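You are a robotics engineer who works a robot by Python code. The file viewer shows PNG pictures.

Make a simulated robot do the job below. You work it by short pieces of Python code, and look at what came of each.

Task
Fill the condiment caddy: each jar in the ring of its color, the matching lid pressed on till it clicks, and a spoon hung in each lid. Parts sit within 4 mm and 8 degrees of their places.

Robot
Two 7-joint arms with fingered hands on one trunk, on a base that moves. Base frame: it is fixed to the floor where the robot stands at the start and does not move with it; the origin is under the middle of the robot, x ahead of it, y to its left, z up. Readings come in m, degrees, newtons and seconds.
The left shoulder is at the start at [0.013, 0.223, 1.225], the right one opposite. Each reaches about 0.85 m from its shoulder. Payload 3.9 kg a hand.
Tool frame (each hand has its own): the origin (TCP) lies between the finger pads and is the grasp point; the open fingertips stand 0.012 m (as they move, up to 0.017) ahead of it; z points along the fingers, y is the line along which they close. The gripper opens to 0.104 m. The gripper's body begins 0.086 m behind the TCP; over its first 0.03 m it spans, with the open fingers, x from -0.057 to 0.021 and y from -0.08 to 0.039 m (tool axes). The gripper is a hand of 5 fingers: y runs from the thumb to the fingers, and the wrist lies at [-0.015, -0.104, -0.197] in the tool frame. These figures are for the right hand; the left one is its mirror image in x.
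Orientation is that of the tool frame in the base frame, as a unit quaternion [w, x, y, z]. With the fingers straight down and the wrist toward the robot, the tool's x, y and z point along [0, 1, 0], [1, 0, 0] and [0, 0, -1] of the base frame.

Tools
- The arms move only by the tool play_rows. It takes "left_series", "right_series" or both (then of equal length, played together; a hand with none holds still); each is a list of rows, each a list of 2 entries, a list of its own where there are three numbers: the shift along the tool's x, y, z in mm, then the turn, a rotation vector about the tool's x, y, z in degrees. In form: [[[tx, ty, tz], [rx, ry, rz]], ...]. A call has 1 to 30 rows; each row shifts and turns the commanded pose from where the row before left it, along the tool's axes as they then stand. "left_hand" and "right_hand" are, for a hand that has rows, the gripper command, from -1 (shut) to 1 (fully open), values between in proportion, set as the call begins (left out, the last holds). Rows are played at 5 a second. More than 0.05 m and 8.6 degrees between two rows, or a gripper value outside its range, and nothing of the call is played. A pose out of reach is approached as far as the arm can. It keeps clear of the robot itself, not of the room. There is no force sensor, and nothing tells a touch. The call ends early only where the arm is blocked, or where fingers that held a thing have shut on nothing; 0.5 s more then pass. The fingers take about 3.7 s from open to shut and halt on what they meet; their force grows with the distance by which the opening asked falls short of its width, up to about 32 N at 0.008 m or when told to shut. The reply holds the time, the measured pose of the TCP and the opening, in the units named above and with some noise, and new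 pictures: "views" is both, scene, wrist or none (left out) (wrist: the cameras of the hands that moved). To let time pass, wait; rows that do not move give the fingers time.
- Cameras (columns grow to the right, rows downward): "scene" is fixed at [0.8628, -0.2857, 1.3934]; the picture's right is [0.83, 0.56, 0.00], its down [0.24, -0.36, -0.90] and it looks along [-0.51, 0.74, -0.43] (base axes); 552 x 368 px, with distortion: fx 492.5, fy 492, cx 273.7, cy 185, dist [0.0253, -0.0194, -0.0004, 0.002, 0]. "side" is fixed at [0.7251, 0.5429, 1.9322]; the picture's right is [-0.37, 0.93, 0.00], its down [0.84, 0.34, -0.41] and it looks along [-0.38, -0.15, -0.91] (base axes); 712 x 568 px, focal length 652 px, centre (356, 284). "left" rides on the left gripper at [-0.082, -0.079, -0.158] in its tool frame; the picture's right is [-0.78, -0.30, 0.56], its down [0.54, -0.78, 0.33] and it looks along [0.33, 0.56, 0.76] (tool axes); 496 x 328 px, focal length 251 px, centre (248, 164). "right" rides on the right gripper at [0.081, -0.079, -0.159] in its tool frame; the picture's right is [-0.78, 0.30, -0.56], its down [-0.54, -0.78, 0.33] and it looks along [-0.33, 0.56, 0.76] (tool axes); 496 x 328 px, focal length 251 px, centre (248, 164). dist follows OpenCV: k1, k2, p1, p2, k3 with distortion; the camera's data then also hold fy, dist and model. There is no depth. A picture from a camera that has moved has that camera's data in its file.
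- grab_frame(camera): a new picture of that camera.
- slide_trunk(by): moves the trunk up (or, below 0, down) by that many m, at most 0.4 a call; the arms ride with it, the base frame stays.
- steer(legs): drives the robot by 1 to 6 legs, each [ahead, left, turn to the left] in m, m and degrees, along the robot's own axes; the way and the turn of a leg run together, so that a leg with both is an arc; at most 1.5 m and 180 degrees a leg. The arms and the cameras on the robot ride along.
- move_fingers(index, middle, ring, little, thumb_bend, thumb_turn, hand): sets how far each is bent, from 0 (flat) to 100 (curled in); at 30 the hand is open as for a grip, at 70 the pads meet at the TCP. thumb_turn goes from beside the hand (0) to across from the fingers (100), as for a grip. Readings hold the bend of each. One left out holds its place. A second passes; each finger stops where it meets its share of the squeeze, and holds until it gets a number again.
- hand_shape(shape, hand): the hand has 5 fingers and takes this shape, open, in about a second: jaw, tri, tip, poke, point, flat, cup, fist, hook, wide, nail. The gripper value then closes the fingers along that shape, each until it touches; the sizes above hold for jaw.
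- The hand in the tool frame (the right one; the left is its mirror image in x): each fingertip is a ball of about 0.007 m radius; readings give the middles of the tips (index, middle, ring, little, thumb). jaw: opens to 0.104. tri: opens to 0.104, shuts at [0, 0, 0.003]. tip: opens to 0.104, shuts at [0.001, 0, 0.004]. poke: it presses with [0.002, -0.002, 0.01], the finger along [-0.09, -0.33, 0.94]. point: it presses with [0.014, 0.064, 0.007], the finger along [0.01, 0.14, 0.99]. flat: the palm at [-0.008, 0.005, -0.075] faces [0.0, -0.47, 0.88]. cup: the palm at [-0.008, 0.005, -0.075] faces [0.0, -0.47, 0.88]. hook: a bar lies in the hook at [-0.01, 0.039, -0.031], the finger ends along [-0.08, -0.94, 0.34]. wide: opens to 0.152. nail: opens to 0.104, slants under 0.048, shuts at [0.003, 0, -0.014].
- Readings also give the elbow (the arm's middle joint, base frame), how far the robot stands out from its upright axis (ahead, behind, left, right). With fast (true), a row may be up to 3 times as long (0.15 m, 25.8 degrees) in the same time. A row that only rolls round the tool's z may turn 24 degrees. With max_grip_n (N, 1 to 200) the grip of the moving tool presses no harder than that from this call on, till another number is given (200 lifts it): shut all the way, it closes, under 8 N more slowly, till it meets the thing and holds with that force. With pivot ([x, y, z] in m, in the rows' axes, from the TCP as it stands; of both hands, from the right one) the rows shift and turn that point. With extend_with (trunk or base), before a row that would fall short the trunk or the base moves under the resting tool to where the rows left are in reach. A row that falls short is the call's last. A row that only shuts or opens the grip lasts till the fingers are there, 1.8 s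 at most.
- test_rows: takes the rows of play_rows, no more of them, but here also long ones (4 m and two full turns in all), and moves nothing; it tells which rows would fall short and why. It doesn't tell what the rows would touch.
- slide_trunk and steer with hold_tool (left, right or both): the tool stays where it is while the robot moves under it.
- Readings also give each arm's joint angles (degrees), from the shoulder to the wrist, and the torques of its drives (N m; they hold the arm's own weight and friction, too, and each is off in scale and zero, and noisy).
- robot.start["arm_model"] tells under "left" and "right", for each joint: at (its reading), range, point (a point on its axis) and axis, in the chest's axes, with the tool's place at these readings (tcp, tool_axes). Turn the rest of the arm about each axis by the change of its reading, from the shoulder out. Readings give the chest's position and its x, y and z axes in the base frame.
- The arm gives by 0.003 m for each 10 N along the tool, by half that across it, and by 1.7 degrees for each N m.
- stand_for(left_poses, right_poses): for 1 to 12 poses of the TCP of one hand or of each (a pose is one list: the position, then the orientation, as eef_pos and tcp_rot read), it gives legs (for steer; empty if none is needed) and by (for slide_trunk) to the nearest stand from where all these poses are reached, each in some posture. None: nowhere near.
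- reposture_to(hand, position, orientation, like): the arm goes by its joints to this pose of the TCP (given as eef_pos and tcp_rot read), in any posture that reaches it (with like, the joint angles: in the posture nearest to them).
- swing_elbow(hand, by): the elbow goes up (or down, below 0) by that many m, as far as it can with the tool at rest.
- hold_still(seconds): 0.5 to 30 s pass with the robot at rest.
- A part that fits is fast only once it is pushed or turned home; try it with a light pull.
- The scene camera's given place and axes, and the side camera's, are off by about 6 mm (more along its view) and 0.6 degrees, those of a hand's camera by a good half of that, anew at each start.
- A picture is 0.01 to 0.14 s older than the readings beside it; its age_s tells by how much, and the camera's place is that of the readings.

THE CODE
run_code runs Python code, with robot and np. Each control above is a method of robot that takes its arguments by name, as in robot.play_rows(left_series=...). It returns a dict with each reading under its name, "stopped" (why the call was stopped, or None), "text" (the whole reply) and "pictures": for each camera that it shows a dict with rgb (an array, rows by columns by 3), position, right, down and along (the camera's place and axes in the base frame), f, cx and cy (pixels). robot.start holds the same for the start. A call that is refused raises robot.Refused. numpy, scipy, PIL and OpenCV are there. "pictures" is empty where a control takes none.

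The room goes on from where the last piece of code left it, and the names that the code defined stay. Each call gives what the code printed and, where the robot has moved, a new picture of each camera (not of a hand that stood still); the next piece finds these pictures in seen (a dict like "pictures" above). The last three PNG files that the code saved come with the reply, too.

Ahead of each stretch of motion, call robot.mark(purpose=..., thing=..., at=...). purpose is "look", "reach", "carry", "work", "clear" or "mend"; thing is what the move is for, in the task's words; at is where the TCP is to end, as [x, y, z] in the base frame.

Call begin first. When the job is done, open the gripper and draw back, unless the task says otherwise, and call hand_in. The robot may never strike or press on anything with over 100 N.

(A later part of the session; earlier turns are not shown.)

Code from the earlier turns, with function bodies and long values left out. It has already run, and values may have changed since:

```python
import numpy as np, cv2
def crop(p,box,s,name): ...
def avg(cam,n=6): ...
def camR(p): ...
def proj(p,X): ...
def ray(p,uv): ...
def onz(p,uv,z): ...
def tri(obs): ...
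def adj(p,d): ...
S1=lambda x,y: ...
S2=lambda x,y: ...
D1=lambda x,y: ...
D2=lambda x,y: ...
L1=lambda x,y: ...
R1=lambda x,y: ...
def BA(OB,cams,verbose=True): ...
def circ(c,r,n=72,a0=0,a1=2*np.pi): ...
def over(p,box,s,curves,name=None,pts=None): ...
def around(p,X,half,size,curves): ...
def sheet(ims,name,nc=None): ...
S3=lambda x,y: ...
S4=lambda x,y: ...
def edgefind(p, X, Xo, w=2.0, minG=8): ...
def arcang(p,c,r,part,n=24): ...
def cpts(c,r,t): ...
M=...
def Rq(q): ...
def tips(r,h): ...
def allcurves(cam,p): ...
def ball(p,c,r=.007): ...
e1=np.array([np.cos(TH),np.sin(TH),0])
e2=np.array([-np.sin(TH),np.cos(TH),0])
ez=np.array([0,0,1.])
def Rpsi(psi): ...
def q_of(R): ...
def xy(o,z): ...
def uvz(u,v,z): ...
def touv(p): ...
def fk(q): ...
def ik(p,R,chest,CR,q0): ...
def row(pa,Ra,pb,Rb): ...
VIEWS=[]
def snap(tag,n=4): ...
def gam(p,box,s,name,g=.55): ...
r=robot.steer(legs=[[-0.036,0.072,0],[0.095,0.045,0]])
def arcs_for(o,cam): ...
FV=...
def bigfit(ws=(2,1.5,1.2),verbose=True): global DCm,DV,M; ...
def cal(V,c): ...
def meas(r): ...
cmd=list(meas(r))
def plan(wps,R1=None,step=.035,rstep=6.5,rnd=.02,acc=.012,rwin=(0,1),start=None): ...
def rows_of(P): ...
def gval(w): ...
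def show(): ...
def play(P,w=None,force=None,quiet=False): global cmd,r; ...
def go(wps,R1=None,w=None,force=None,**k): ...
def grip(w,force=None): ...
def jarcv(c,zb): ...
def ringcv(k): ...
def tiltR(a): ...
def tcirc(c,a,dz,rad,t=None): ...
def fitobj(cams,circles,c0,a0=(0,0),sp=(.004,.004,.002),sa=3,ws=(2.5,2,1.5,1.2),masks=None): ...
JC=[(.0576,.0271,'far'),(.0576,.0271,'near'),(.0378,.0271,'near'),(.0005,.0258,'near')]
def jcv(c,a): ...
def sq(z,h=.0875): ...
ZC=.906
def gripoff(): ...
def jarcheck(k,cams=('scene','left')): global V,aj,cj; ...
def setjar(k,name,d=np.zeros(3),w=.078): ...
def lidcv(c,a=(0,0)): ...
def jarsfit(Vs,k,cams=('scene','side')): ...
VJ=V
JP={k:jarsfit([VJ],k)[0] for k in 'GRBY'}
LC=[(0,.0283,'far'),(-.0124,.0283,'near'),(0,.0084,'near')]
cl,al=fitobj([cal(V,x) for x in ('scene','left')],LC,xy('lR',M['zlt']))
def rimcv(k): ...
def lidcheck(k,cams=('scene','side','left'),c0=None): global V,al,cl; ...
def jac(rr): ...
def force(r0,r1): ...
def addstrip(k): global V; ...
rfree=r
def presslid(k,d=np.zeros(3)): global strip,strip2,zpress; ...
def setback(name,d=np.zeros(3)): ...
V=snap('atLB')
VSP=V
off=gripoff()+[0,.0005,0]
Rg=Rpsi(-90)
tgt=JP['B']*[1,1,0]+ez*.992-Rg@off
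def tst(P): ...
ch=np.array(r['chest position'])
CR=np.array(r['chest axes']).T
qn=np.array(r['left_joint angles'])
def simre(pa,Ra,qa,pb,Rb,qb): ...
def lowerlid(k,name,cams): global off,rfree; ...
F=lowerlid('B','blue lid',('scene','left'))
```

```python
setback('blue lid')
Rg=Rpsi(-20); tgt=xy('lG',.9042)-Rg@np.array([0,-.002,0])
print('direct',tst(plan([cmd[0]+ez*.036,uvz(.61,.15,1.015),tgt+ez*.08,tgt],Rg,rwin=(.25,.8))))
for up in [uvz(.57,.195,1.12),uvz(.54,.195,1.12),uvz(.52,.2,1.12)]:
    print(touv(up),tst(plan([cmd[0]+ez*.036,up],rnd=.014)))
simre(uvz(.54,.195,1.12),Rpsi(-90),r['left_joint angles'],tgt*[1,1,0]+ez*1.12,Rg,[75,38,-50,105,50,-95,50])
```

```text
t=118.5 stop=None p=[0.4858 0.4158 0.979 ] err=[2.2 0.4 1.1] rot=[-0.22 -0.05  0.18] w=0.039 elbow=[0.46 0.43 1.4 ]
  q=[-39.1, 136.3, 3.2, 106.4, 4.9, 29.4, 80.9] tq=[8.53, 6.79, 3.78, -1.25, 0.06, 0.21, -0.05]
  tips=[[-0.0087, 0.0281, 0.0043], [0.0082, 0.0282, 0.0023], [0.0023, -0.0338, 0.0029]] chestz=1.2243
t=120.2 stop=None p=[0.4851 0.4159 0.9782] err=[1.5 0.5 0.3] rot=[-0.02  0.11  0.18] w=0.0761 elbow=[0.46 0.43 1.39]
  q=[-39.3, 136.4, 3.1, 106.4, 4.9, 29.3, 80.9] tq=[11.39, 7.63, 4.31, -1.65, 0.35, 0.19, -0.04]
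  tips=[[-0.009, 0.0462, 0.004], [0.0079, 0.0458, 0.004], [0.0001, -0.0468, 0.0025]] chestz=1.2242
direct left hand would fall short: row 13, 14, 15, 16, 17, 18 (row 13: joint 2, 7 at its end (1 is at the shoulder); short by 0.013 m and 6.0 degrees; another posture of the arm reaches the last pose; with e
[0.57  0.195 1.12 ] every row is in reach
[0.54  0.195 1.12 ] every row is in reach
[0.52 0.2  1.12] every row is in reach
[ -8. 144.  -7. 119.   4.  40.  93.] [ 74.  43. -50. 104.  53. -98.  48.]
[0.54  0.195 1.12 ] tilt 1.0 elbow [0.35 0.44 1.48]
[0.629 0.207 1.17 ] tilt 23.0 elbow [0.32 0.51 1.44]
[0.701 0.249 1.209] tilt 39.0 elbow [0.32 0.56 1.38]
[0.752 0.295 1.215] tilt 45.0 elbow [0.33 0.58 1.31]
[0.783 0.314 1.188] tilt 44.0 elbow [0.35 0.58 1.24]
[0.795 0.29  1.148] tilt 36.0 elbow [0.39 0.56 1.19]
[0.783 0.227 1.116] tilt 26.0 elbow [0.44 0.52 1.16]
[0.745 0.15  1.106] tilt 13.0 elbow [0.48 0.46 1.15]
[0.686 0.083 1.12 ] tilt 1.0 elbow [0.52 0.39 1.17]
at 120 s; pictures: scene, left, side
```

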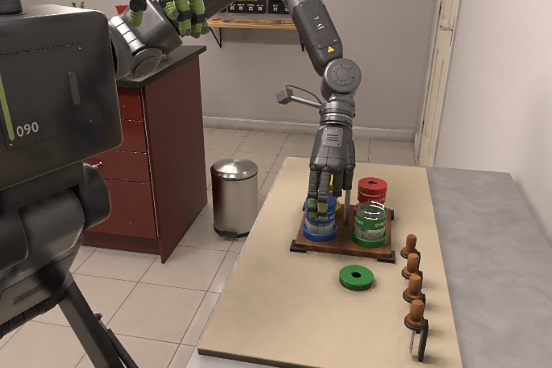

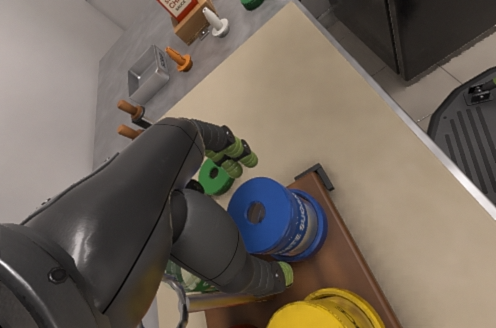

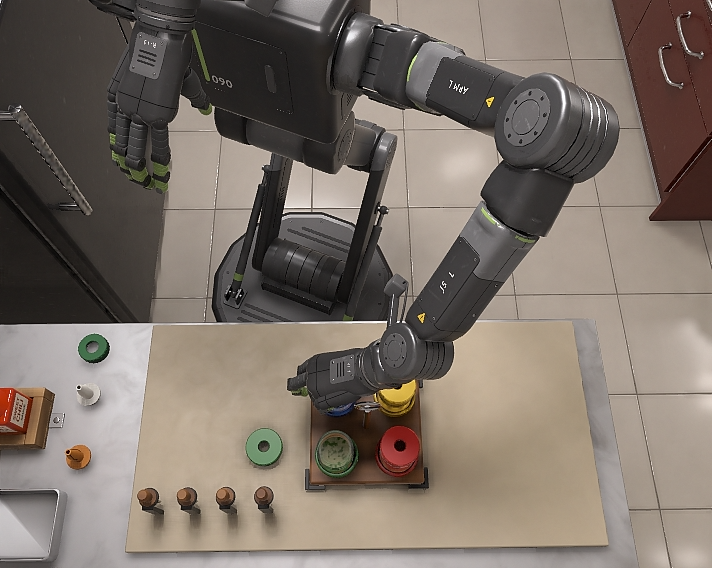

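```python
print('counter back edge',touv(onz(cal(V,'scene'),(510,173),.88)))
go([cmd[0]+ez*.04,uvz(.575,.195,1.12)],rnd=.014)
robot.mark(purpose='reach',thing='green lid',at=list(tgt))
for pb,ps,lk in [(uvz(.64,.11,1.12),-50,[55,45,-22,108,68,-96,15]),(uvz(.59,.14,1.12),-65,[45,52,-15,115,80,-97,5])]:
    qb=ik(pb,Rpsi(ps),ch,CR,np.array(lk,float))[0]
    try:
        r=robot.reposture_to(hand='left',position=list(map(float,pb)),orientation=list(map(float,q_of(Rpsi(ps)))),like=list(map(float,qb))); cmd=[pb,Rpsi(ps)]; show(); break
    except robot.Refused as e: print('refused',e)
```

```text
counter back edge [1.0416 0.6398 0.88  ]
t=122.1 stop=None p=[0.4536 0.4053 1.1195] err=[-0.3  2.  -0.5] rot=[-0.02  0.11  0.18] w=0.0761 elbow=[0.37 0.47 1.44]
  q=[-13.6, 134.1, 2.9, 112.0, -12.9, 43.6, 108.6] tq=[7.83, 10.12, 5.09, -2.67, 0.44, -0.25, -0.1]
  tips=[[-0.009, 0.0462, 0.004], [0.0079, 0.0458, 0.004], [0.0001, -0.0468, 0.0025]] chestz=1.2244
t=126.5 stop=None p=[0.5465 0.3505 1.1203] err=[-0.3  0.2  0.3] rot=[-0.2  -0.12  0.04] w=0.0761 elbow=[0.5  0.41 1.12]
  q=[60.2, 45.4, -29.6, 111.0, 66.1, -96.4, 17.5] tq=[12.32, 4.64, 4.86, 1.29, -0.2, 0.62, -0.09]
  tips=[[-0.009, 0.0462, 0.004], [0.0079, 0.0458, 0.004], [0.0001, -0.0468, 0.0025]] chestz=1.2256
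at 126 s; pictures: scene, left, side
```

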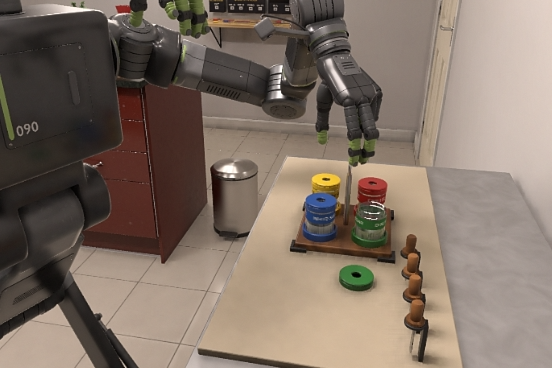

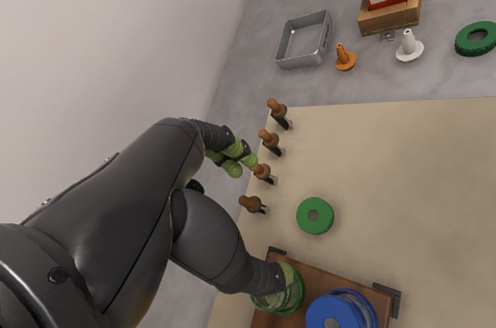

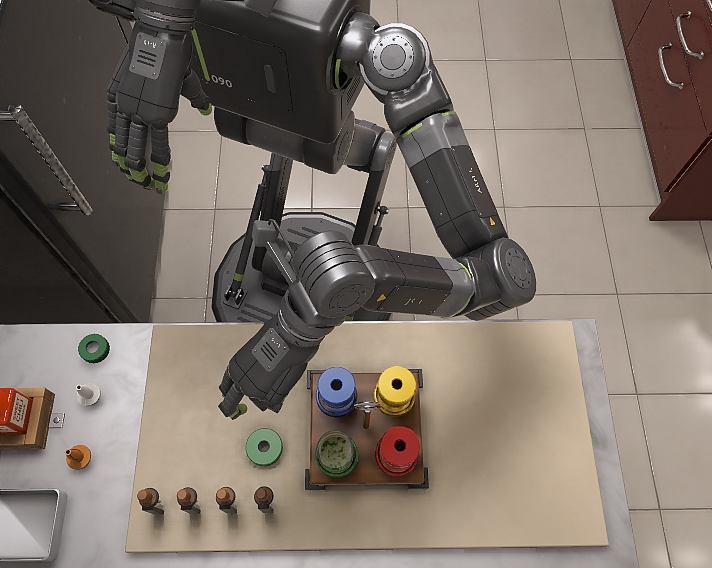

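```python
V=snap('high'); FV.append(('left',V['left'],'lG s1 s2 s4')); bigfit((1.8,1.5),verbose=False)
JP={k:jarsfit([VJ],k)[0] for k in 'GRBY'}; print(touv(jarsfit([V],'G')[0]-JP['G'])*1000)
VH=V
Rg=Rpsi(-28); tgt=xy('lG',.9045)-Rg@np.array([0,-.001,0])
go([tgt+ez*.12,tgt],Rg,w=.072,rwin=(0,.45),acc=.008,step=.03)
V=snap('atLG')
sheet([around(cal(V,c),xy('lG',.92),.1,600,lidcv(xy('lG',M['zlt']))) for c in ['scene','side','left']],'a.png',3)
```

```text
[ 0.8411  2.0271 -0.5945]
t=129.2 stop=None p=[0.5988 0.3437 0.9052] err=[0.5 0.9 0.7] rot=[-0.25 -0.07  0.16] w=0.0743 elbow=[0.46 0.4  1.03]
  q=[39.7, 39.5, -41.0, 102.1, 33.5, -75.3, 35.7] tq=[10.78, 5.72, 5.41, 4.32, -0.4, 0.63, -0.02]
  tips=[[-0.0079, 0.0427, 0.0039], [0.0094, 0.0427, 0.0042], [-0.0001, -0.0441, 0.0032]] chestz=1.2256
at 129 s; pictures: scene, left, side, a.png
```

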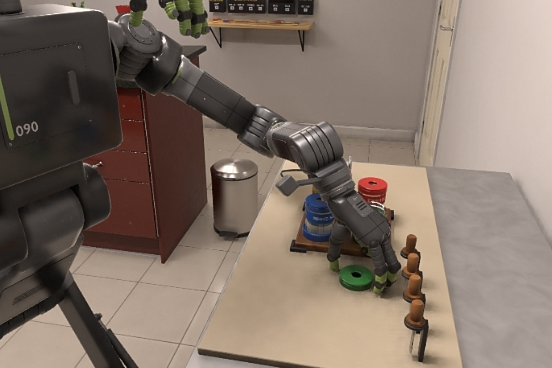

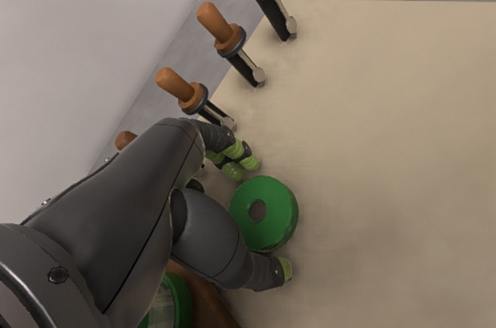

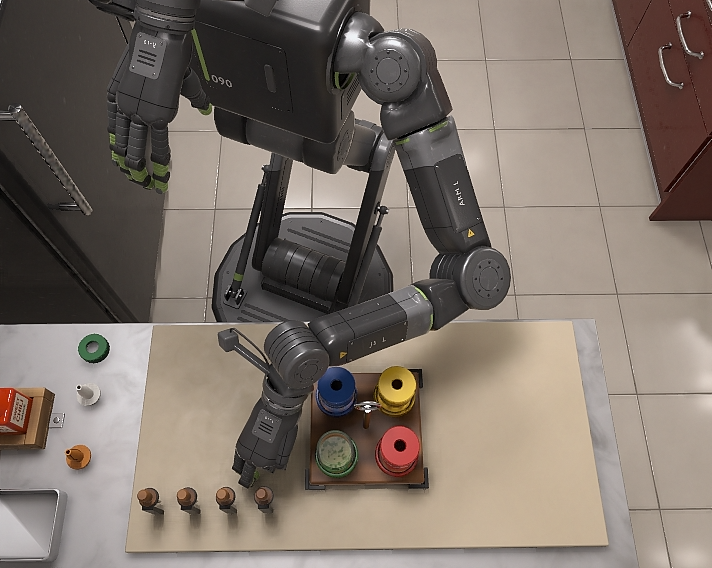

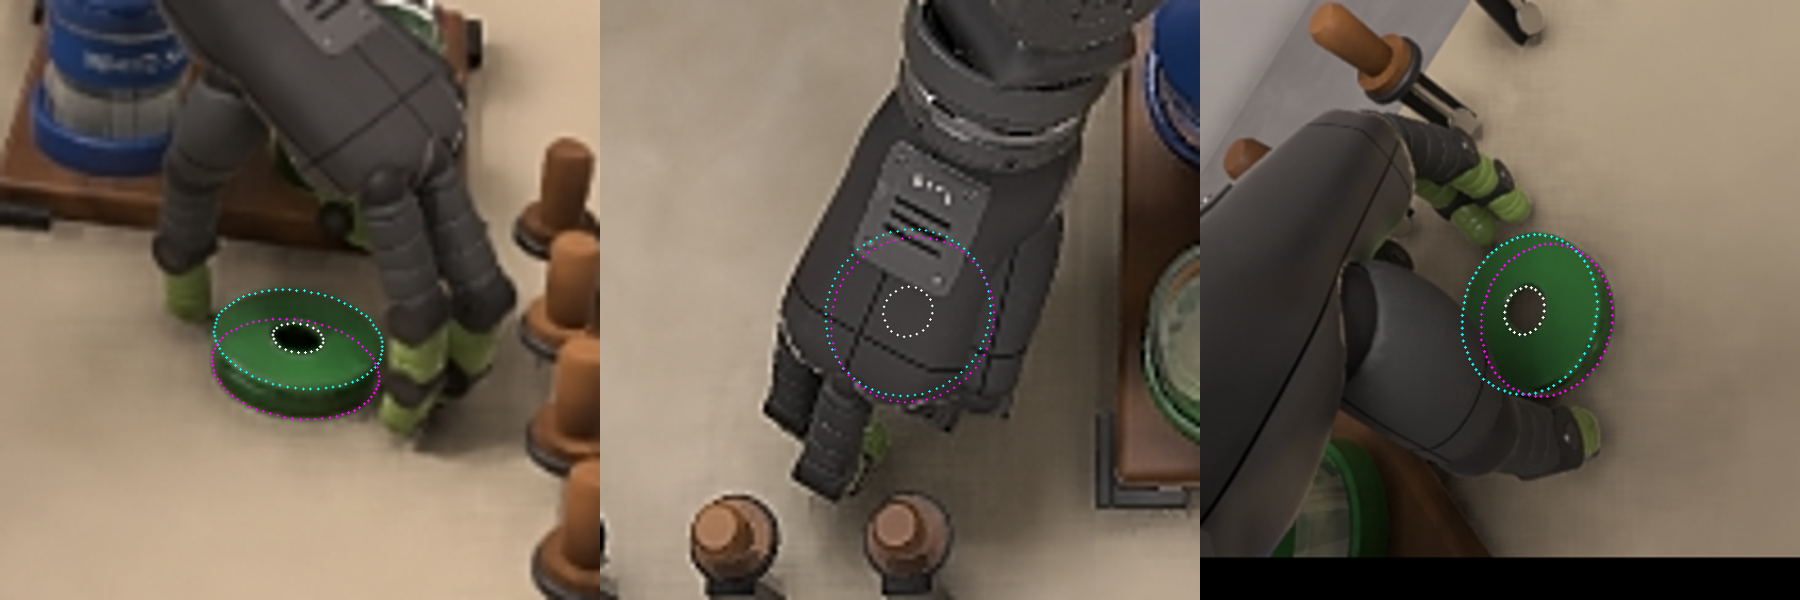

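```python
FV.append(('left',V['left'],'lG s2 s3')); VSP2=V
vs=[v for v in VIEWS if v['tag'] in('overRR','overRY','lidR','lidY')]
cg,_=fitobj([cal(v,'left') for v in vs]+[cal(VJ,'scene'),cal(VJ,'side'),cal(VH,'scene'),cal(VH,'side')],JC[:3],JP['G'],sa=.1,sp=(.003,.003,.0005)); print(touv(cg-JP['G'])*1000,touv(cg-xy('rG',ZC))*1000); JP['G']=cg
play([tuple(cmd)]*7,w=0,force=24)
assert .04<r['left_grip_width']<.056
off=gripoff()+[-.001,.0005,0]; print(off)
Rg=Rpsi(8); tgt=JP['G']*[1,1,0]+ez*.992-Rg@off
robot.mark(purpose='carry',thing='green lid',at=list(tgt*[1,1,0]+ez*.978))
go([cmd[0]+ez*.108,tgt+ez*.022-.006*e2,tgt],Rg,rwin=(.25,.75),rnd=.016,step=.028)
lidcheck('G',('scene','left'))
```

```text
[ 0.9661 -0.3751  0.5905] [-0.1315 -1.7373  0.4297]
t=132.1 stop=None p=[0.5986 0.3439 0.9052] err=[0.3 1.1 0.7] rot=[-0.32  0.01  0.16] w=0.0425 elbow=[0.45 0.4  1.03]
  q=[39.7, 39.6, -41.0, 102.1, 33.6, -75.3, 35.7] tq=[11.46, 5.02, 5.29, 3.78, -0.38, 0.37, -0.04]
  tips=[[-0.0078, 0.0283, 0.0037], [0.0092, 0.027, 0.0039], [-0.0007, -0.0344, 0.0032]] chestz=1.2256
[-0.001  -0.0024  0.    ]
t=135.4 stop=None p=[0.5693 0.4551 0.9919] err=[-0.9  1.  -0.1] rot=[ 0.1  -0.06  0.03] w=0.0423 elbow=[0.46 0.43 1.07]
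  q=[42.7, 47.0, -31.8, 110.3, 29.2, -100.8, 60.4] tq=[11.06, 5.91, 5.46, 3.0, -0.8, 0.6, 0.03]
  tips=[[-0.0091, 0.0279, 0.0041], [0.0092, 0.027, 0.0039], [-0.0013, -0.0346, 0.0033]] chestz=1.2251
lid-jar uv [-0.3672  0.8018 85.6202] top z 0.992 lean deg uv [ 0.4522 -1.0788] in hand [-1.5 -2.4 -0.2]
at 135 s; pictures: scene, left, side, a.png
```

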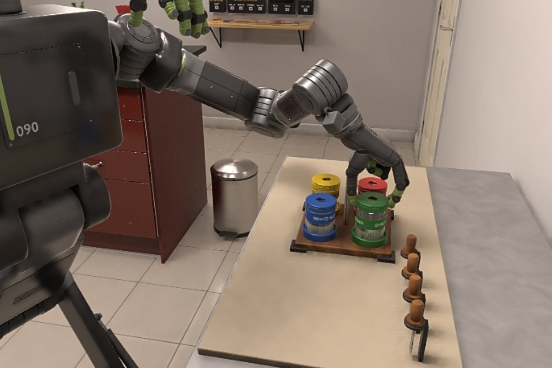

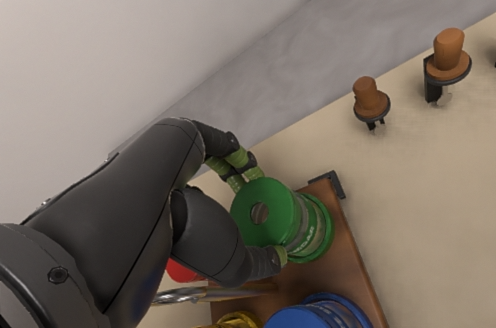

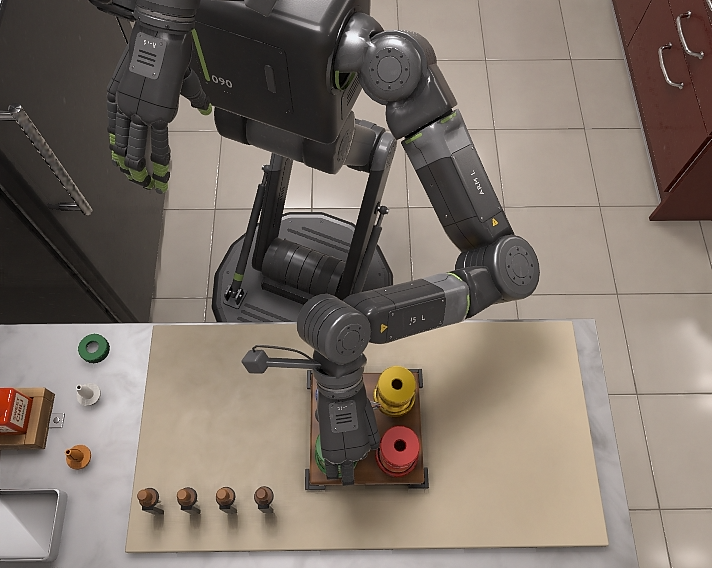

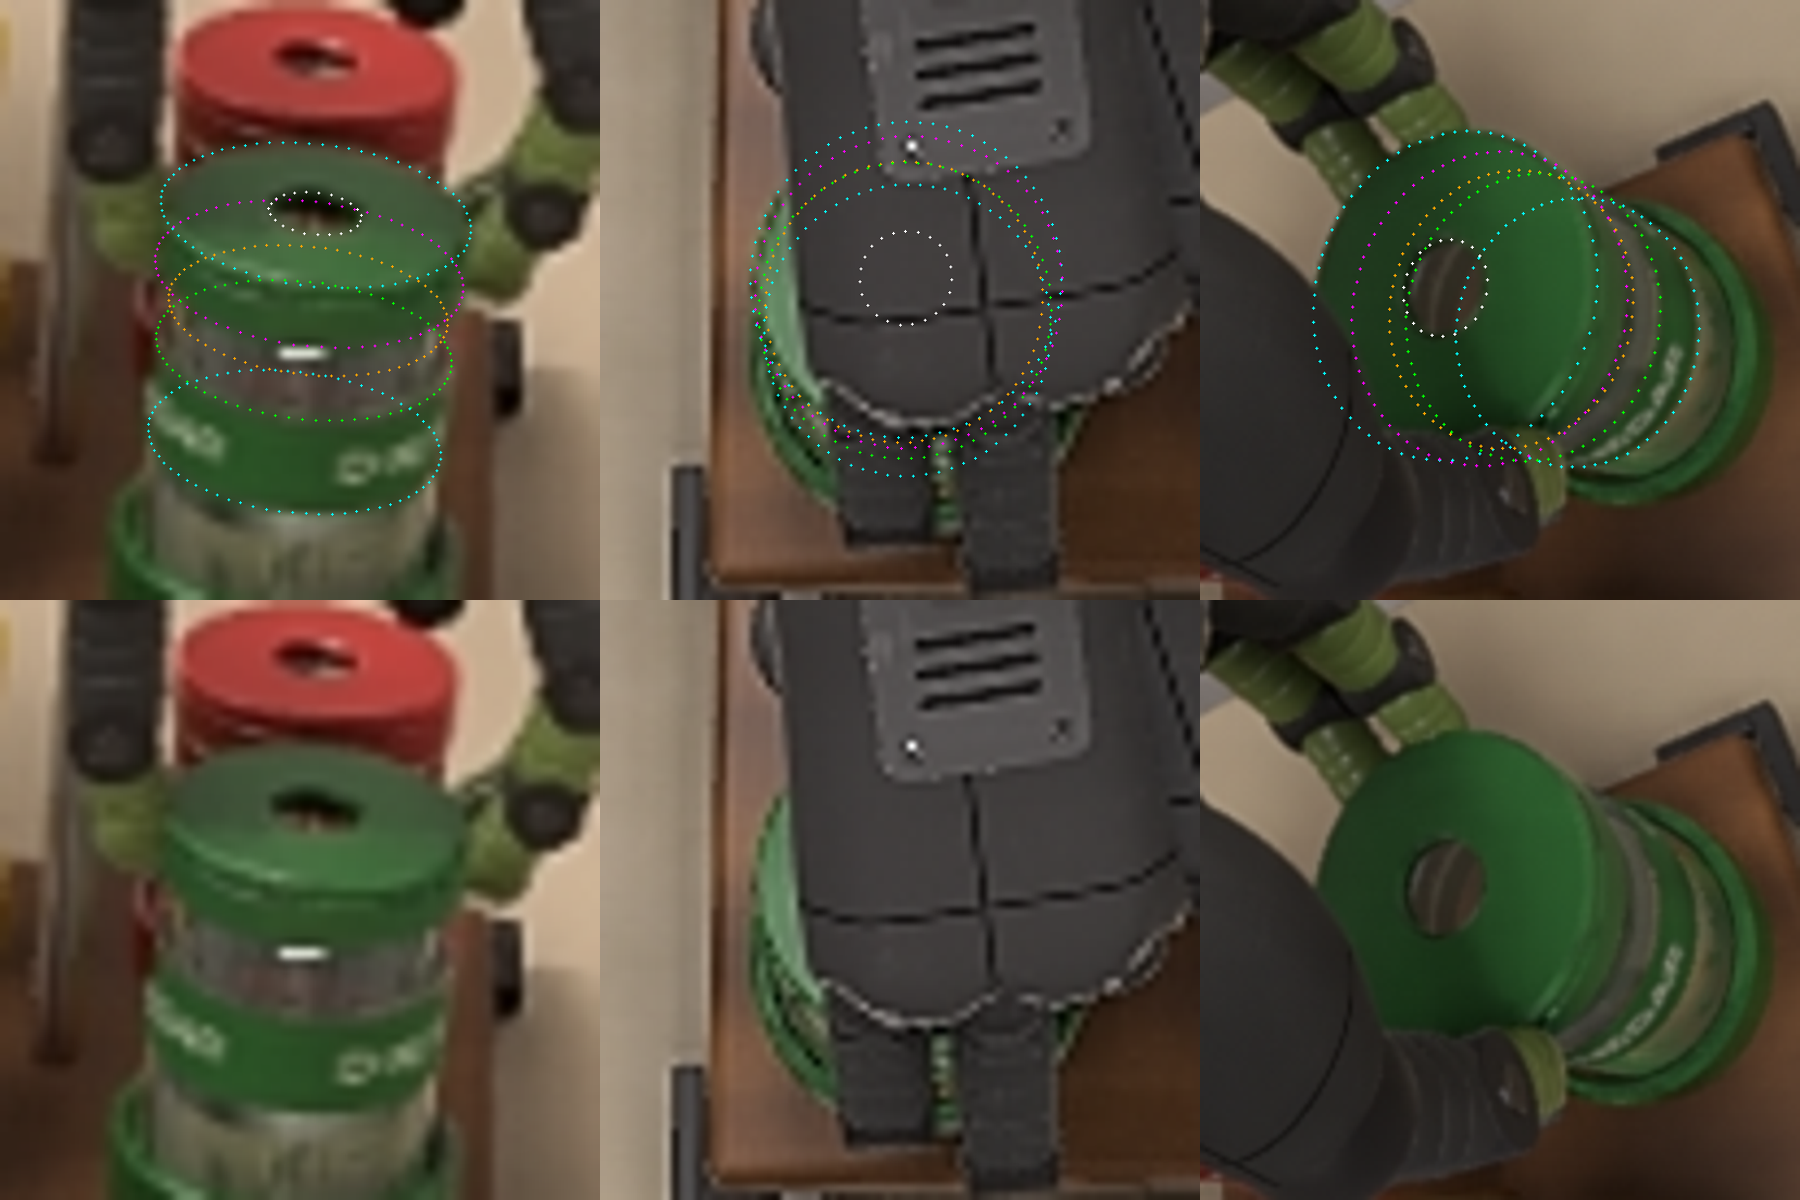

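```python
F=lowerlid('G','green lid',('scene','left'))
if F[2]<4 and cl[2]<.982 and np.linalg.norm((JP['G']-cl)[:2])<.002: presslid('G',(JP['G']-cl)*[.6,.6,0])
sheet([over(VSP2['left'],(140,0,310,150),6,[]),over(VSP['left'],(20,40,190,190),6,[])],'b.png')
```

```text
t=136.9 stop=None p=[0.5711 0.453  0.9804] err=[ 0.2 -0.5 -0.3] rot=[ 0.04 -0.16  0.03] w=0.0424 elbow=[0.46 0.43 1.06]
  q=[41.6, 46.6, -32.3, 109.8, 28.2, -99.4, 60.8] tq=[11.08, 5.57, 5.29, 3.06, -0.69, 0.5, 0.06]
  tips=[[-0.0078, 0.0282, 0.0035], [0.0095, 0.027, 0.0033], [-0.0013, -0.0346, 0.0033]] chestz=1.2251
F [ 0.6  0.3 -0. ]
lid-jar uv [ 0.8812 -0.8463 74.2451] top z 0.9807 lean deg uv [-0.0639 -0.6136] in hand [-0.6 -1.8 -0.3]
t=138.7 stop=None p=[0.5703 0.4528 0.9769] err=[ 0.1 -0.9 11.2] rot=[ 0.05 -1.08 -0.13] w=0.0396 elbow=[0.45 0.44 1.06]
  q=[40.9, 47.4, -33.0, 109.8, 28.0, -97.5, 61.7] tq=[2.56, 5.2, -0.75, -0.64, 1.25, -0.53, -0.03]
  tips=[[-0.0092, 0.0286, 0.0041], [0.008, 0.027, 0.0036], [0.0003, -0.0349, 0.0033]] chestz=1.2246
F [-0.1  0.6 18.7]
t=140.2 stop=None p=[0.5716 0.4538 0.9839] err=[ 1.4  0.1 -1. ] rot=[ 0.04 -0.16 -0.07] w=0.04 elbow=[0.46 0.44 1.07]
  q=[42.1, 47.2, -32.8, 110.1, 28.9, -99.5, 61.2] tq=[12.11, 6.37, 5.96, 3.3, -0.72, 0.48, -0.02]
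  tips=[[-0.0092, 0.0286, 0.0041], [0.0099, 0.0271, 0.0041], [0.0003, -0.0349, 0.0033]] chestz=1.2253
F [ 1.1 -0.1 -2.3]
at 140 s; pictures: scene, left, side, a.png
```

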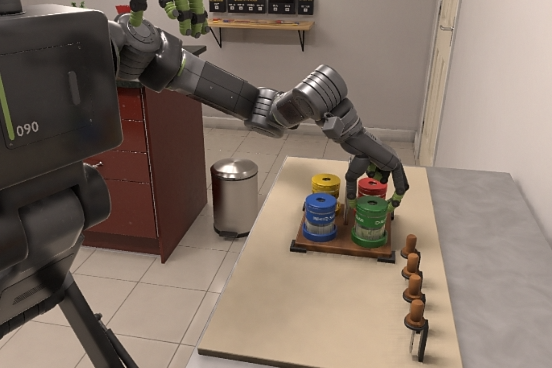

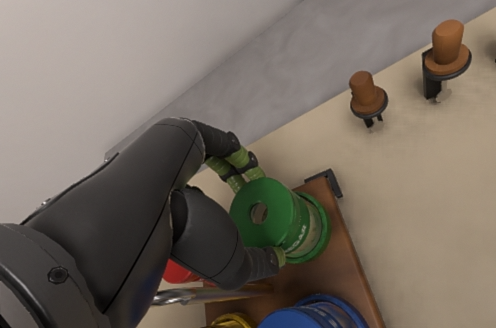

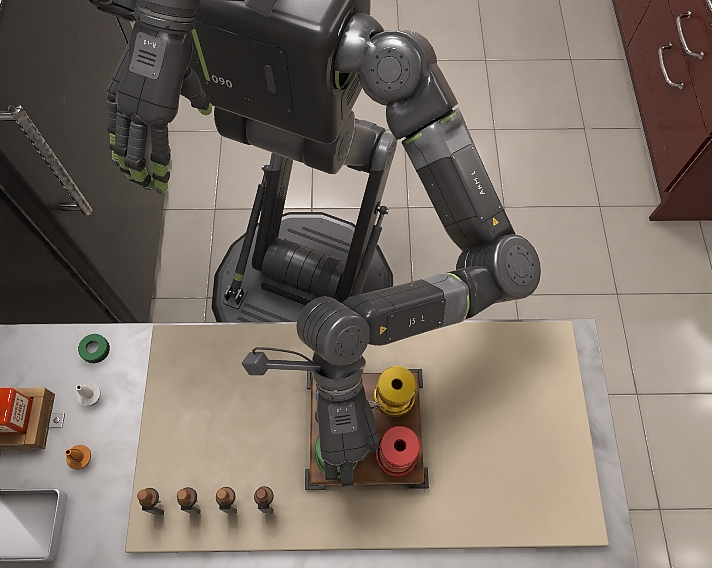

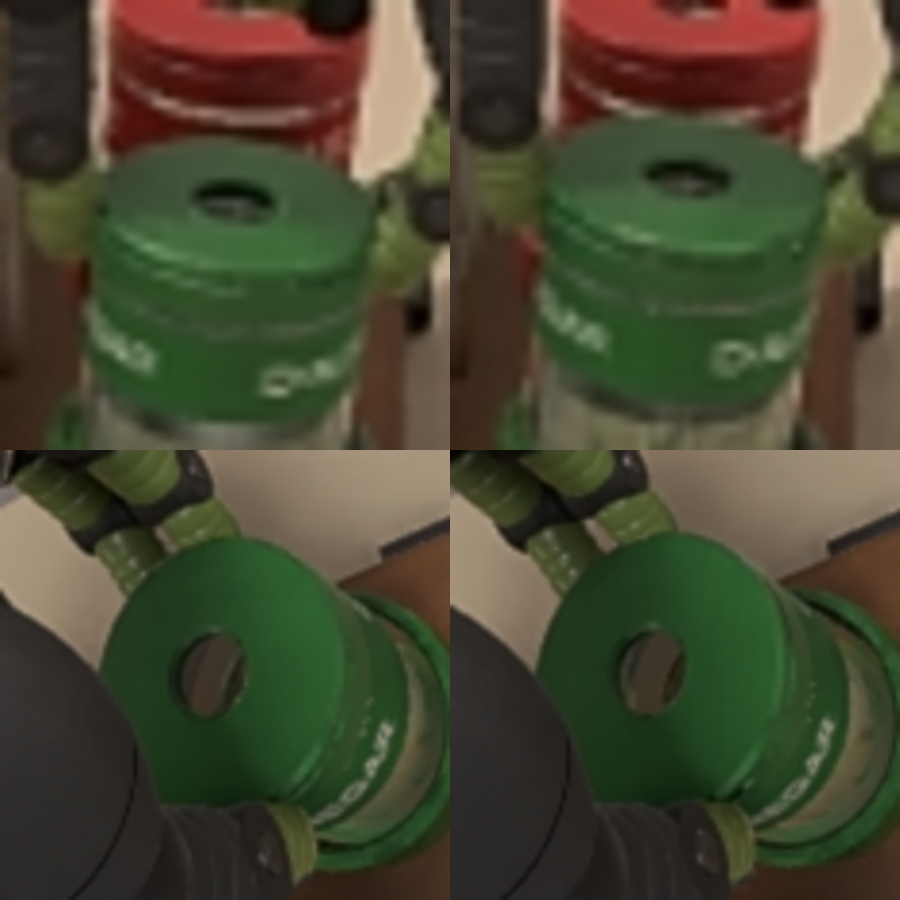

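```python
setback('green lid',d=.0015*e2-.0005*e1)
bigfit((1.8,1.5),verbose=False); print({k:round(float(v),4) for k,v in M.items() if k[0]=='s' or k in('zs','rs','zb')})
def spcv(c,a=(0,0),yaw=None):
    t=np.linspace(0,6.28,24); T=tiltR(a); wd=e2 if yaw is None else yaw
    return [tcirc(c,a,0,.0075,t),tcirc(c,a,-.029,.0075,t),tcirc(c,a,-.031,.012,t),np.array(c)+(-ez*.079+.006*(np.outer(np.cos(t),wd)+np.outer(np.sin(t),ez)))@T.T,np.array(c)+np.outer(np.linspace(0,-.085,18),T@ez)]
ims=[around(cal(VSP2,'left'),xy('s2',.945),.06,600,spcv(xy('s2',M['zs']))),around(cal(VSP,'left'),xy('s1',.945),.06,600,spcv(xy('s1',M['zs']))),around(cal(VH,'scene'),xy('s1',.945),.06,600,spcv(xy('s1',M['zs']))),
around(cal(VSP2,'left'),xy('s2',.945),.06,600,[]),around(cal(VSP2,'left'),xy('s3',.945),.06,600,[]),around(cal(VH,'scene'),xy('s1',.945),.06,600,[])]
sheet(ims,'a.png',3)
```

```text
t=141.4 stop=None p=[0.5702 0.4539 0.9794] err=[ 1.1 -1.   1.9] rot=[-0.01 -0.26  0.03] w=0.0404 elbow=[0.46 0.44 1.06]
  q=[41.1, 47.5, -32.8, 110.1, 28.5, -98.5, 61.4] tq=[9.15, 7.06, 4.94, 2.88, -0.42, 0.17, -0.17]
  tips=[[-0.0092, 0.0286, 0.0041], [0.0099, 0.0271, 0.0041], [0.0018, -0.0348, 0.003]] chestz=1.225
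t=142.9 stop=None p=[0.5696 0.4556 0.9779] err=[0.5 0.7 0.4] rot=[-0.06 -0.1   0.03] w=0.078 elbow=[0.45 0.44 1.06]
  q=[41.1, 47.5, -32.8, 110.0, 28.6, -98.5, 61.4] tq=[11.71, 6.59, 6.02, 3.14, -0.71, 0.43, 0.03]
  tips=[[-0.0093, 0.0457, 0.0033], [0.0084, 0.0456, 0.0033], [0.0006, -0.0473, 0.003]] chestz=1.225
{'zs': 0.9836, 'rs': 0.0072, 's1x': 0.7315, 's1y': 0.2308, 's2x': 0.7099, 's2y': 0.2815, 's3x': 0.6887, 's3y': 0.3323, 's4x': 0.6671, 's4y': 0.3828, 'zb': 0.8898}
at 143 s; pictures: scene, left, side, a.png
```

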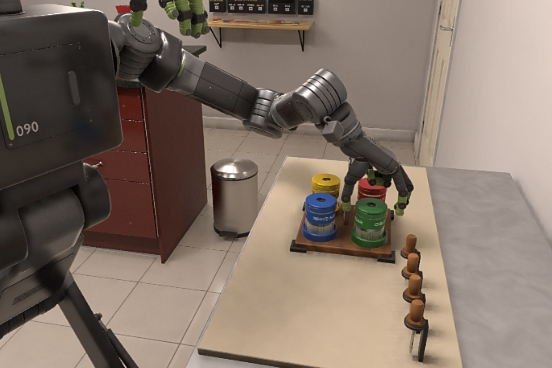

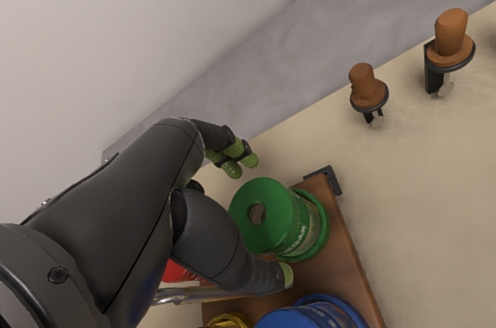

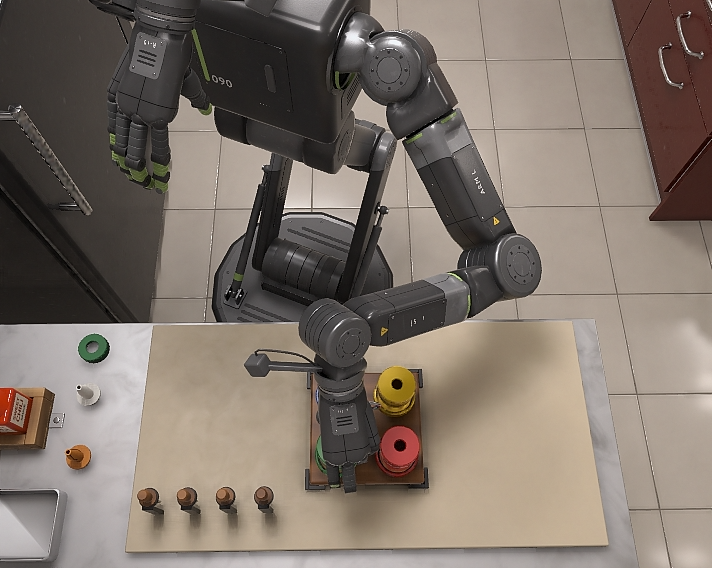

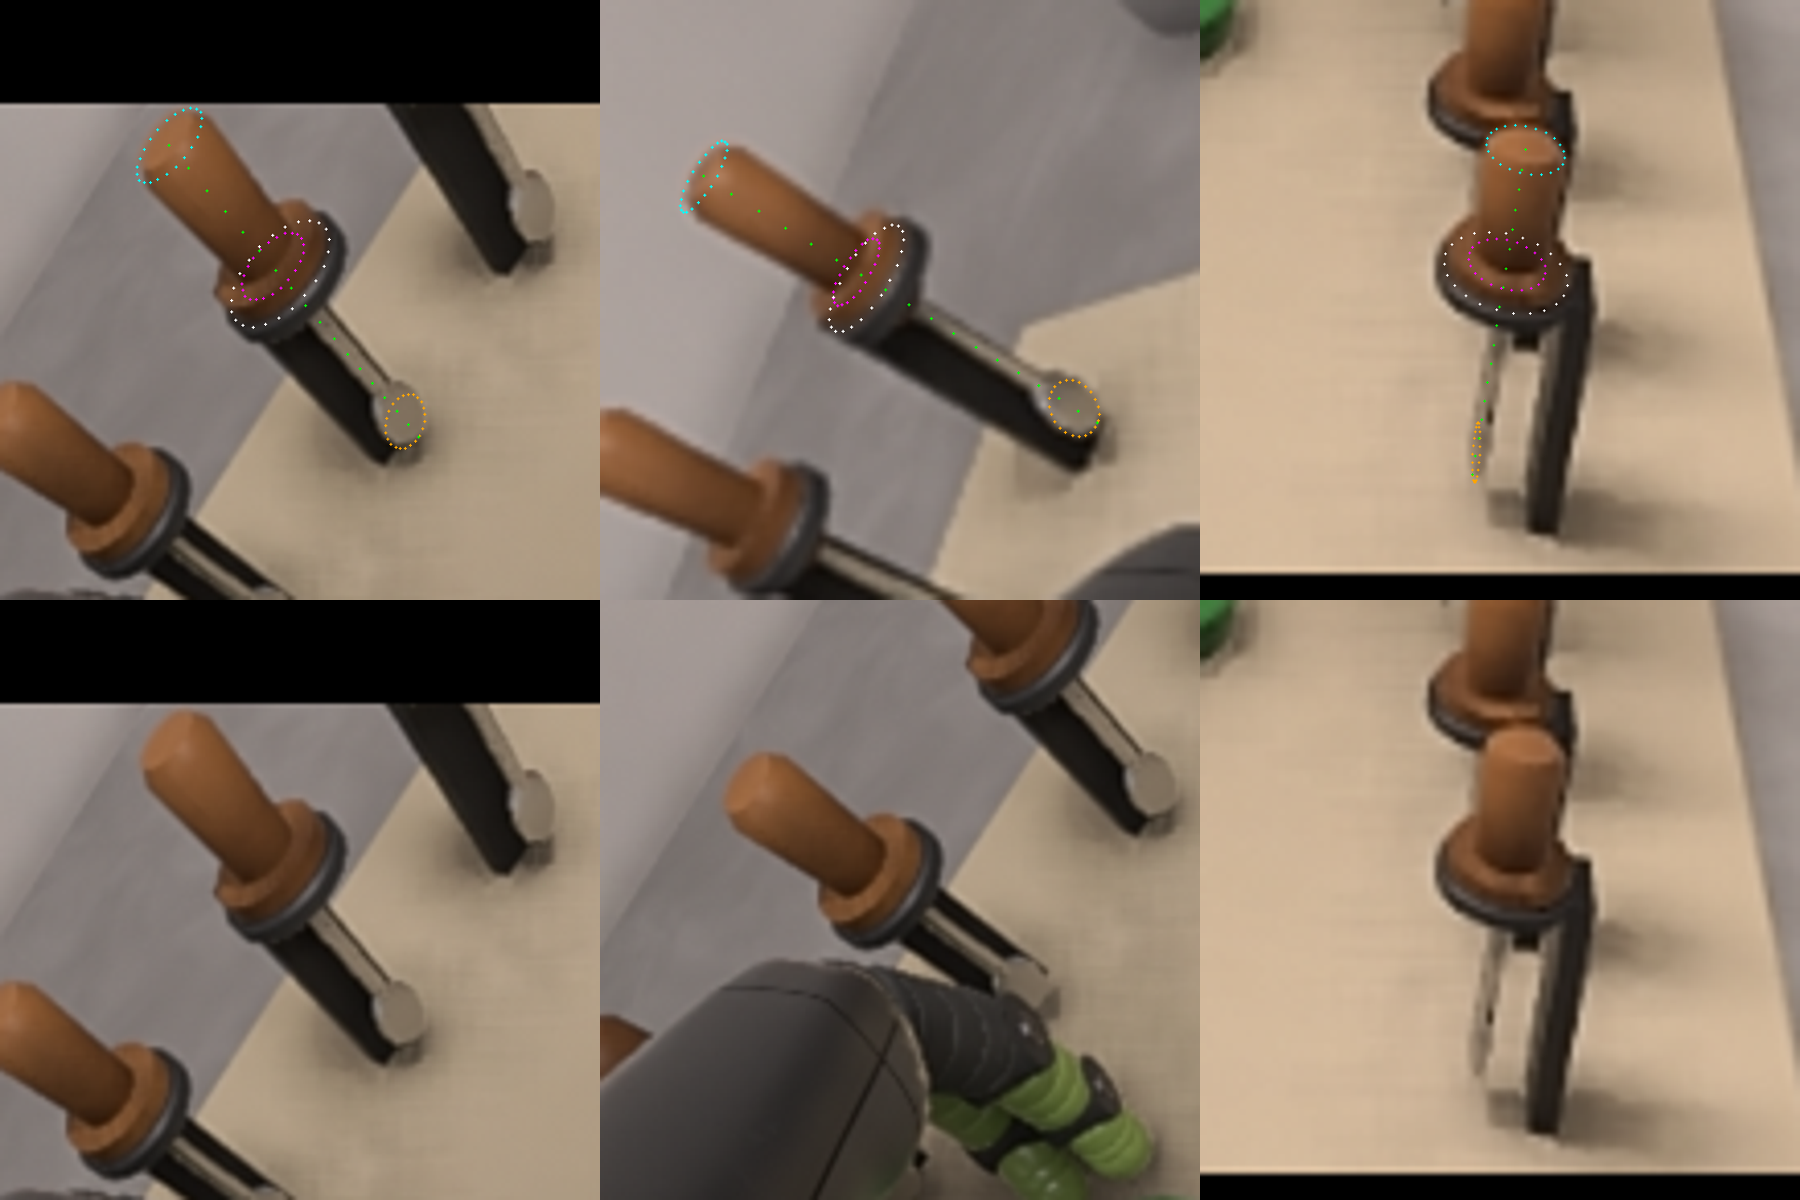

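```python
go([cmd[0]+ez*.024],acc=.012)
robot.mark(purpose='reach',thing='spoon',at=list(xy('s4',.975)))
Rg=Rpsi(-5); tgt=xy('s4',.975)
go([cmd[0]+ez*.016,tgt+ez*.045,tgt],Rg,w=.042,rnd=.014,acc=.008,step=.026,rwin=(.1,.7))
V=snap('atS4')
sheet([around(cal(V,c),xy('s4',.955),.07,600,spcv(xy('s4',M['zs']))) for c in ['scene','side','left']],'a.png',3)
```

```text
t=143.9 stop=None p=[0.5707 0.4545 0.9988] err=[ 1.6 -0.4 -2.7] rot=[-0.06 -0.1  -0.07] w=0.078 elbow=[0.46 0.43 1.07]
  q=[43.8, 47.3, -32.0, 110.6, 30.1, -101.6, 60.4] tq=[11.92, 6.09, 5.79, 3.25, -0.66, 0.36, -0.08]
  tips=[[-0.0093, 0.0457, 0.0033], [0.0084, 0.0456, 0.0033], [0.0006, -0.0473, 0.003]] chestz=1.225
t=146.3 stop=None p=[0.6691 0.3845 0.9753] err=[2.  1.7 0.3] rot=[-0.09  0.07  0.09] w=0.0425 elbow=[0.5  0.35 1.07]
  q=[54.2, 32.7, -40.8, 87.9, 27.6, -88.3, 47.8] tq=[14.66, 4.45, 6.16, 3.99, -0.6, 0.49, -0.06]
  tips=[[-0.0089, 0.0278, 0.0041], [0.0088, 0.0285, 0.0037], [-0.0002, -0.0285, 0.0028]] chestz=1.2268
at 146 s; pictures: scene, left, side, a.png
```

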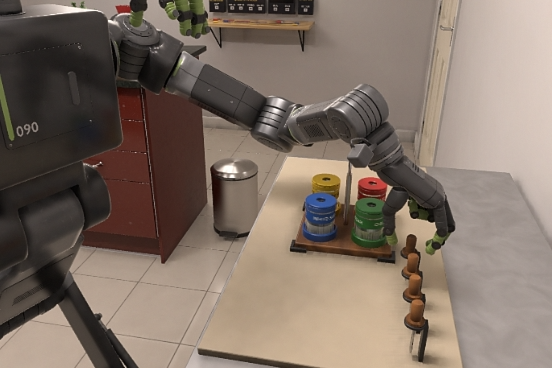

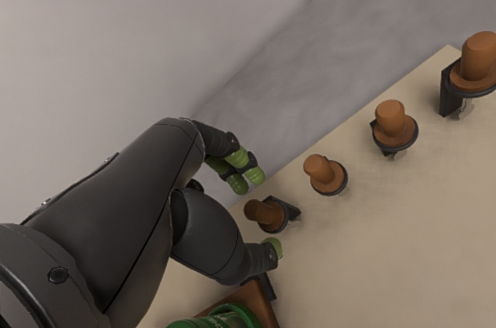

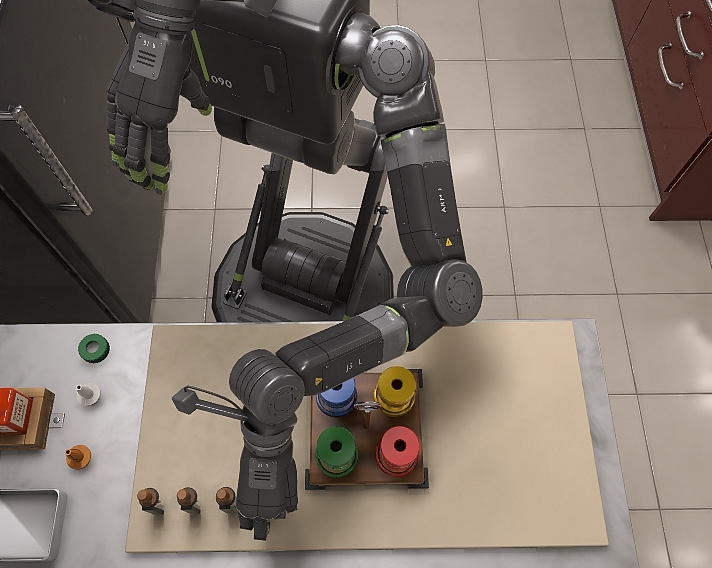

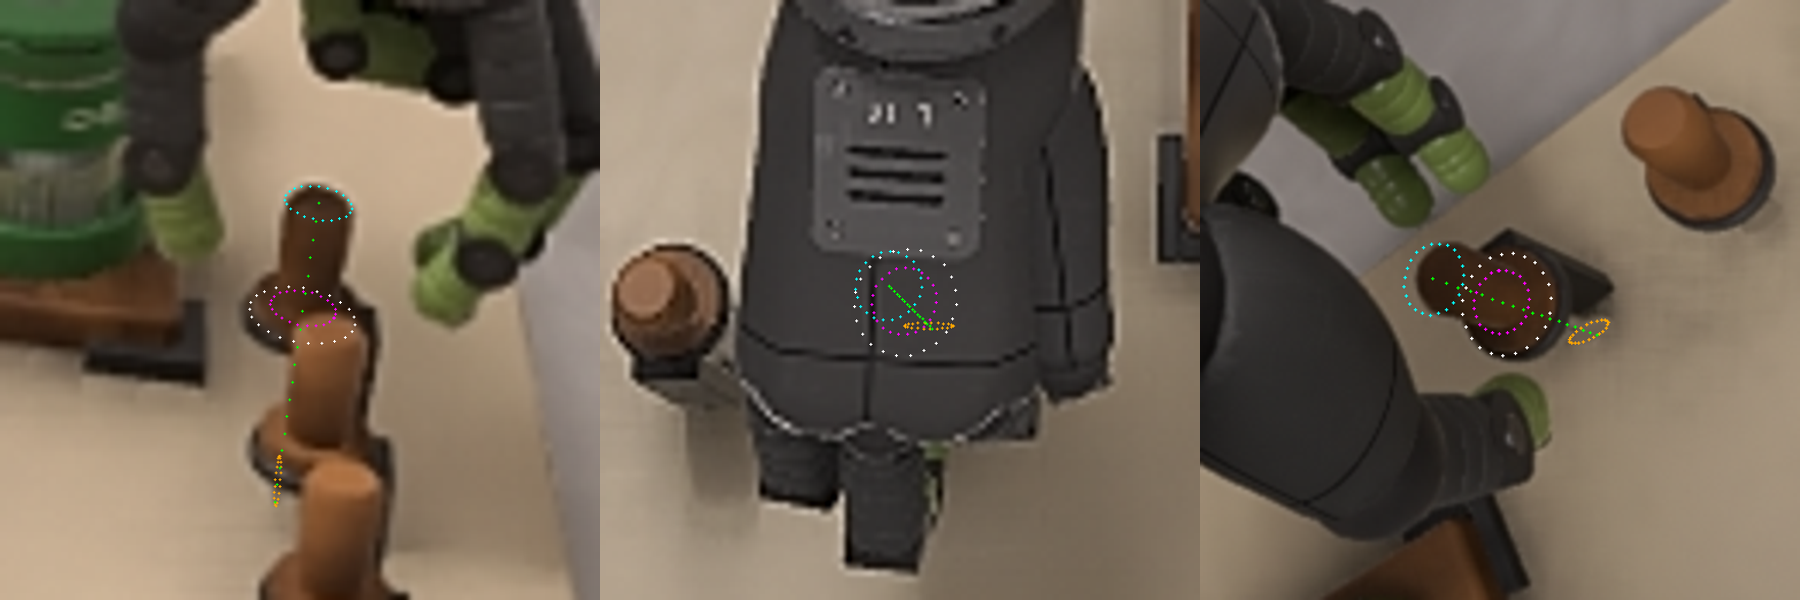

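```python
VL=V
c=cmd[0]-.0015*e1-.001*e2
play([(c,cmd[1])]*8,w=0,force=8)
V=snap('gripS4')
sheet([around(cal(V,c),xy('s4',.955),.06,600,cv) for cv in (spcv(xy('s4',M['zs'])),[]) for c in ['scene','left']],'a.png',2)
HP={}
for k in 'GRBY':
    HP[k]=fitobj([cal(v,c) for v,c in ([(VL,'side'),(VL,'scene')]+([(VH,'side'),(VH,'scene')] if k!='G' else []))],LC+[(0,.0086,'far')],xy('r'+k,.979),sa=.1,sp=(.003,.003,.001))[0]; print(k,touv(HP[k]-xy('r'+k,0))*1000)
```

```text
t=149.3 stop=None p=[0.6678 0.382  0.9749] err=[ 1.7  0.7 -0.1] rot=[-0.16 -0.03  0.09] w=0.0045 elbow=[0.49 0.35 1.07]
  q=[54.0, 32.7, -40.7, 88.2, 27.5, -88.4, 48.0] tq=[14.0, 4.56, 5.04, 3.85, -0.6, 0.35, -0.1]
  tips=[[-0.0101, 0.0064, 0.005], [0.0077, 0.0114, 0.004], [0.0, -0.0135, 0.0024]] chestz=1.2268
G [ -1.3901   0.4863 979.2554]
R [ -1.161    1.3228 979.128 ]
B [  0.3341   1.3432 979.1398]
Y [ -0.5258   0.0881 978.9115]
at 149 s; pictures: scene, left, side, a.png
```

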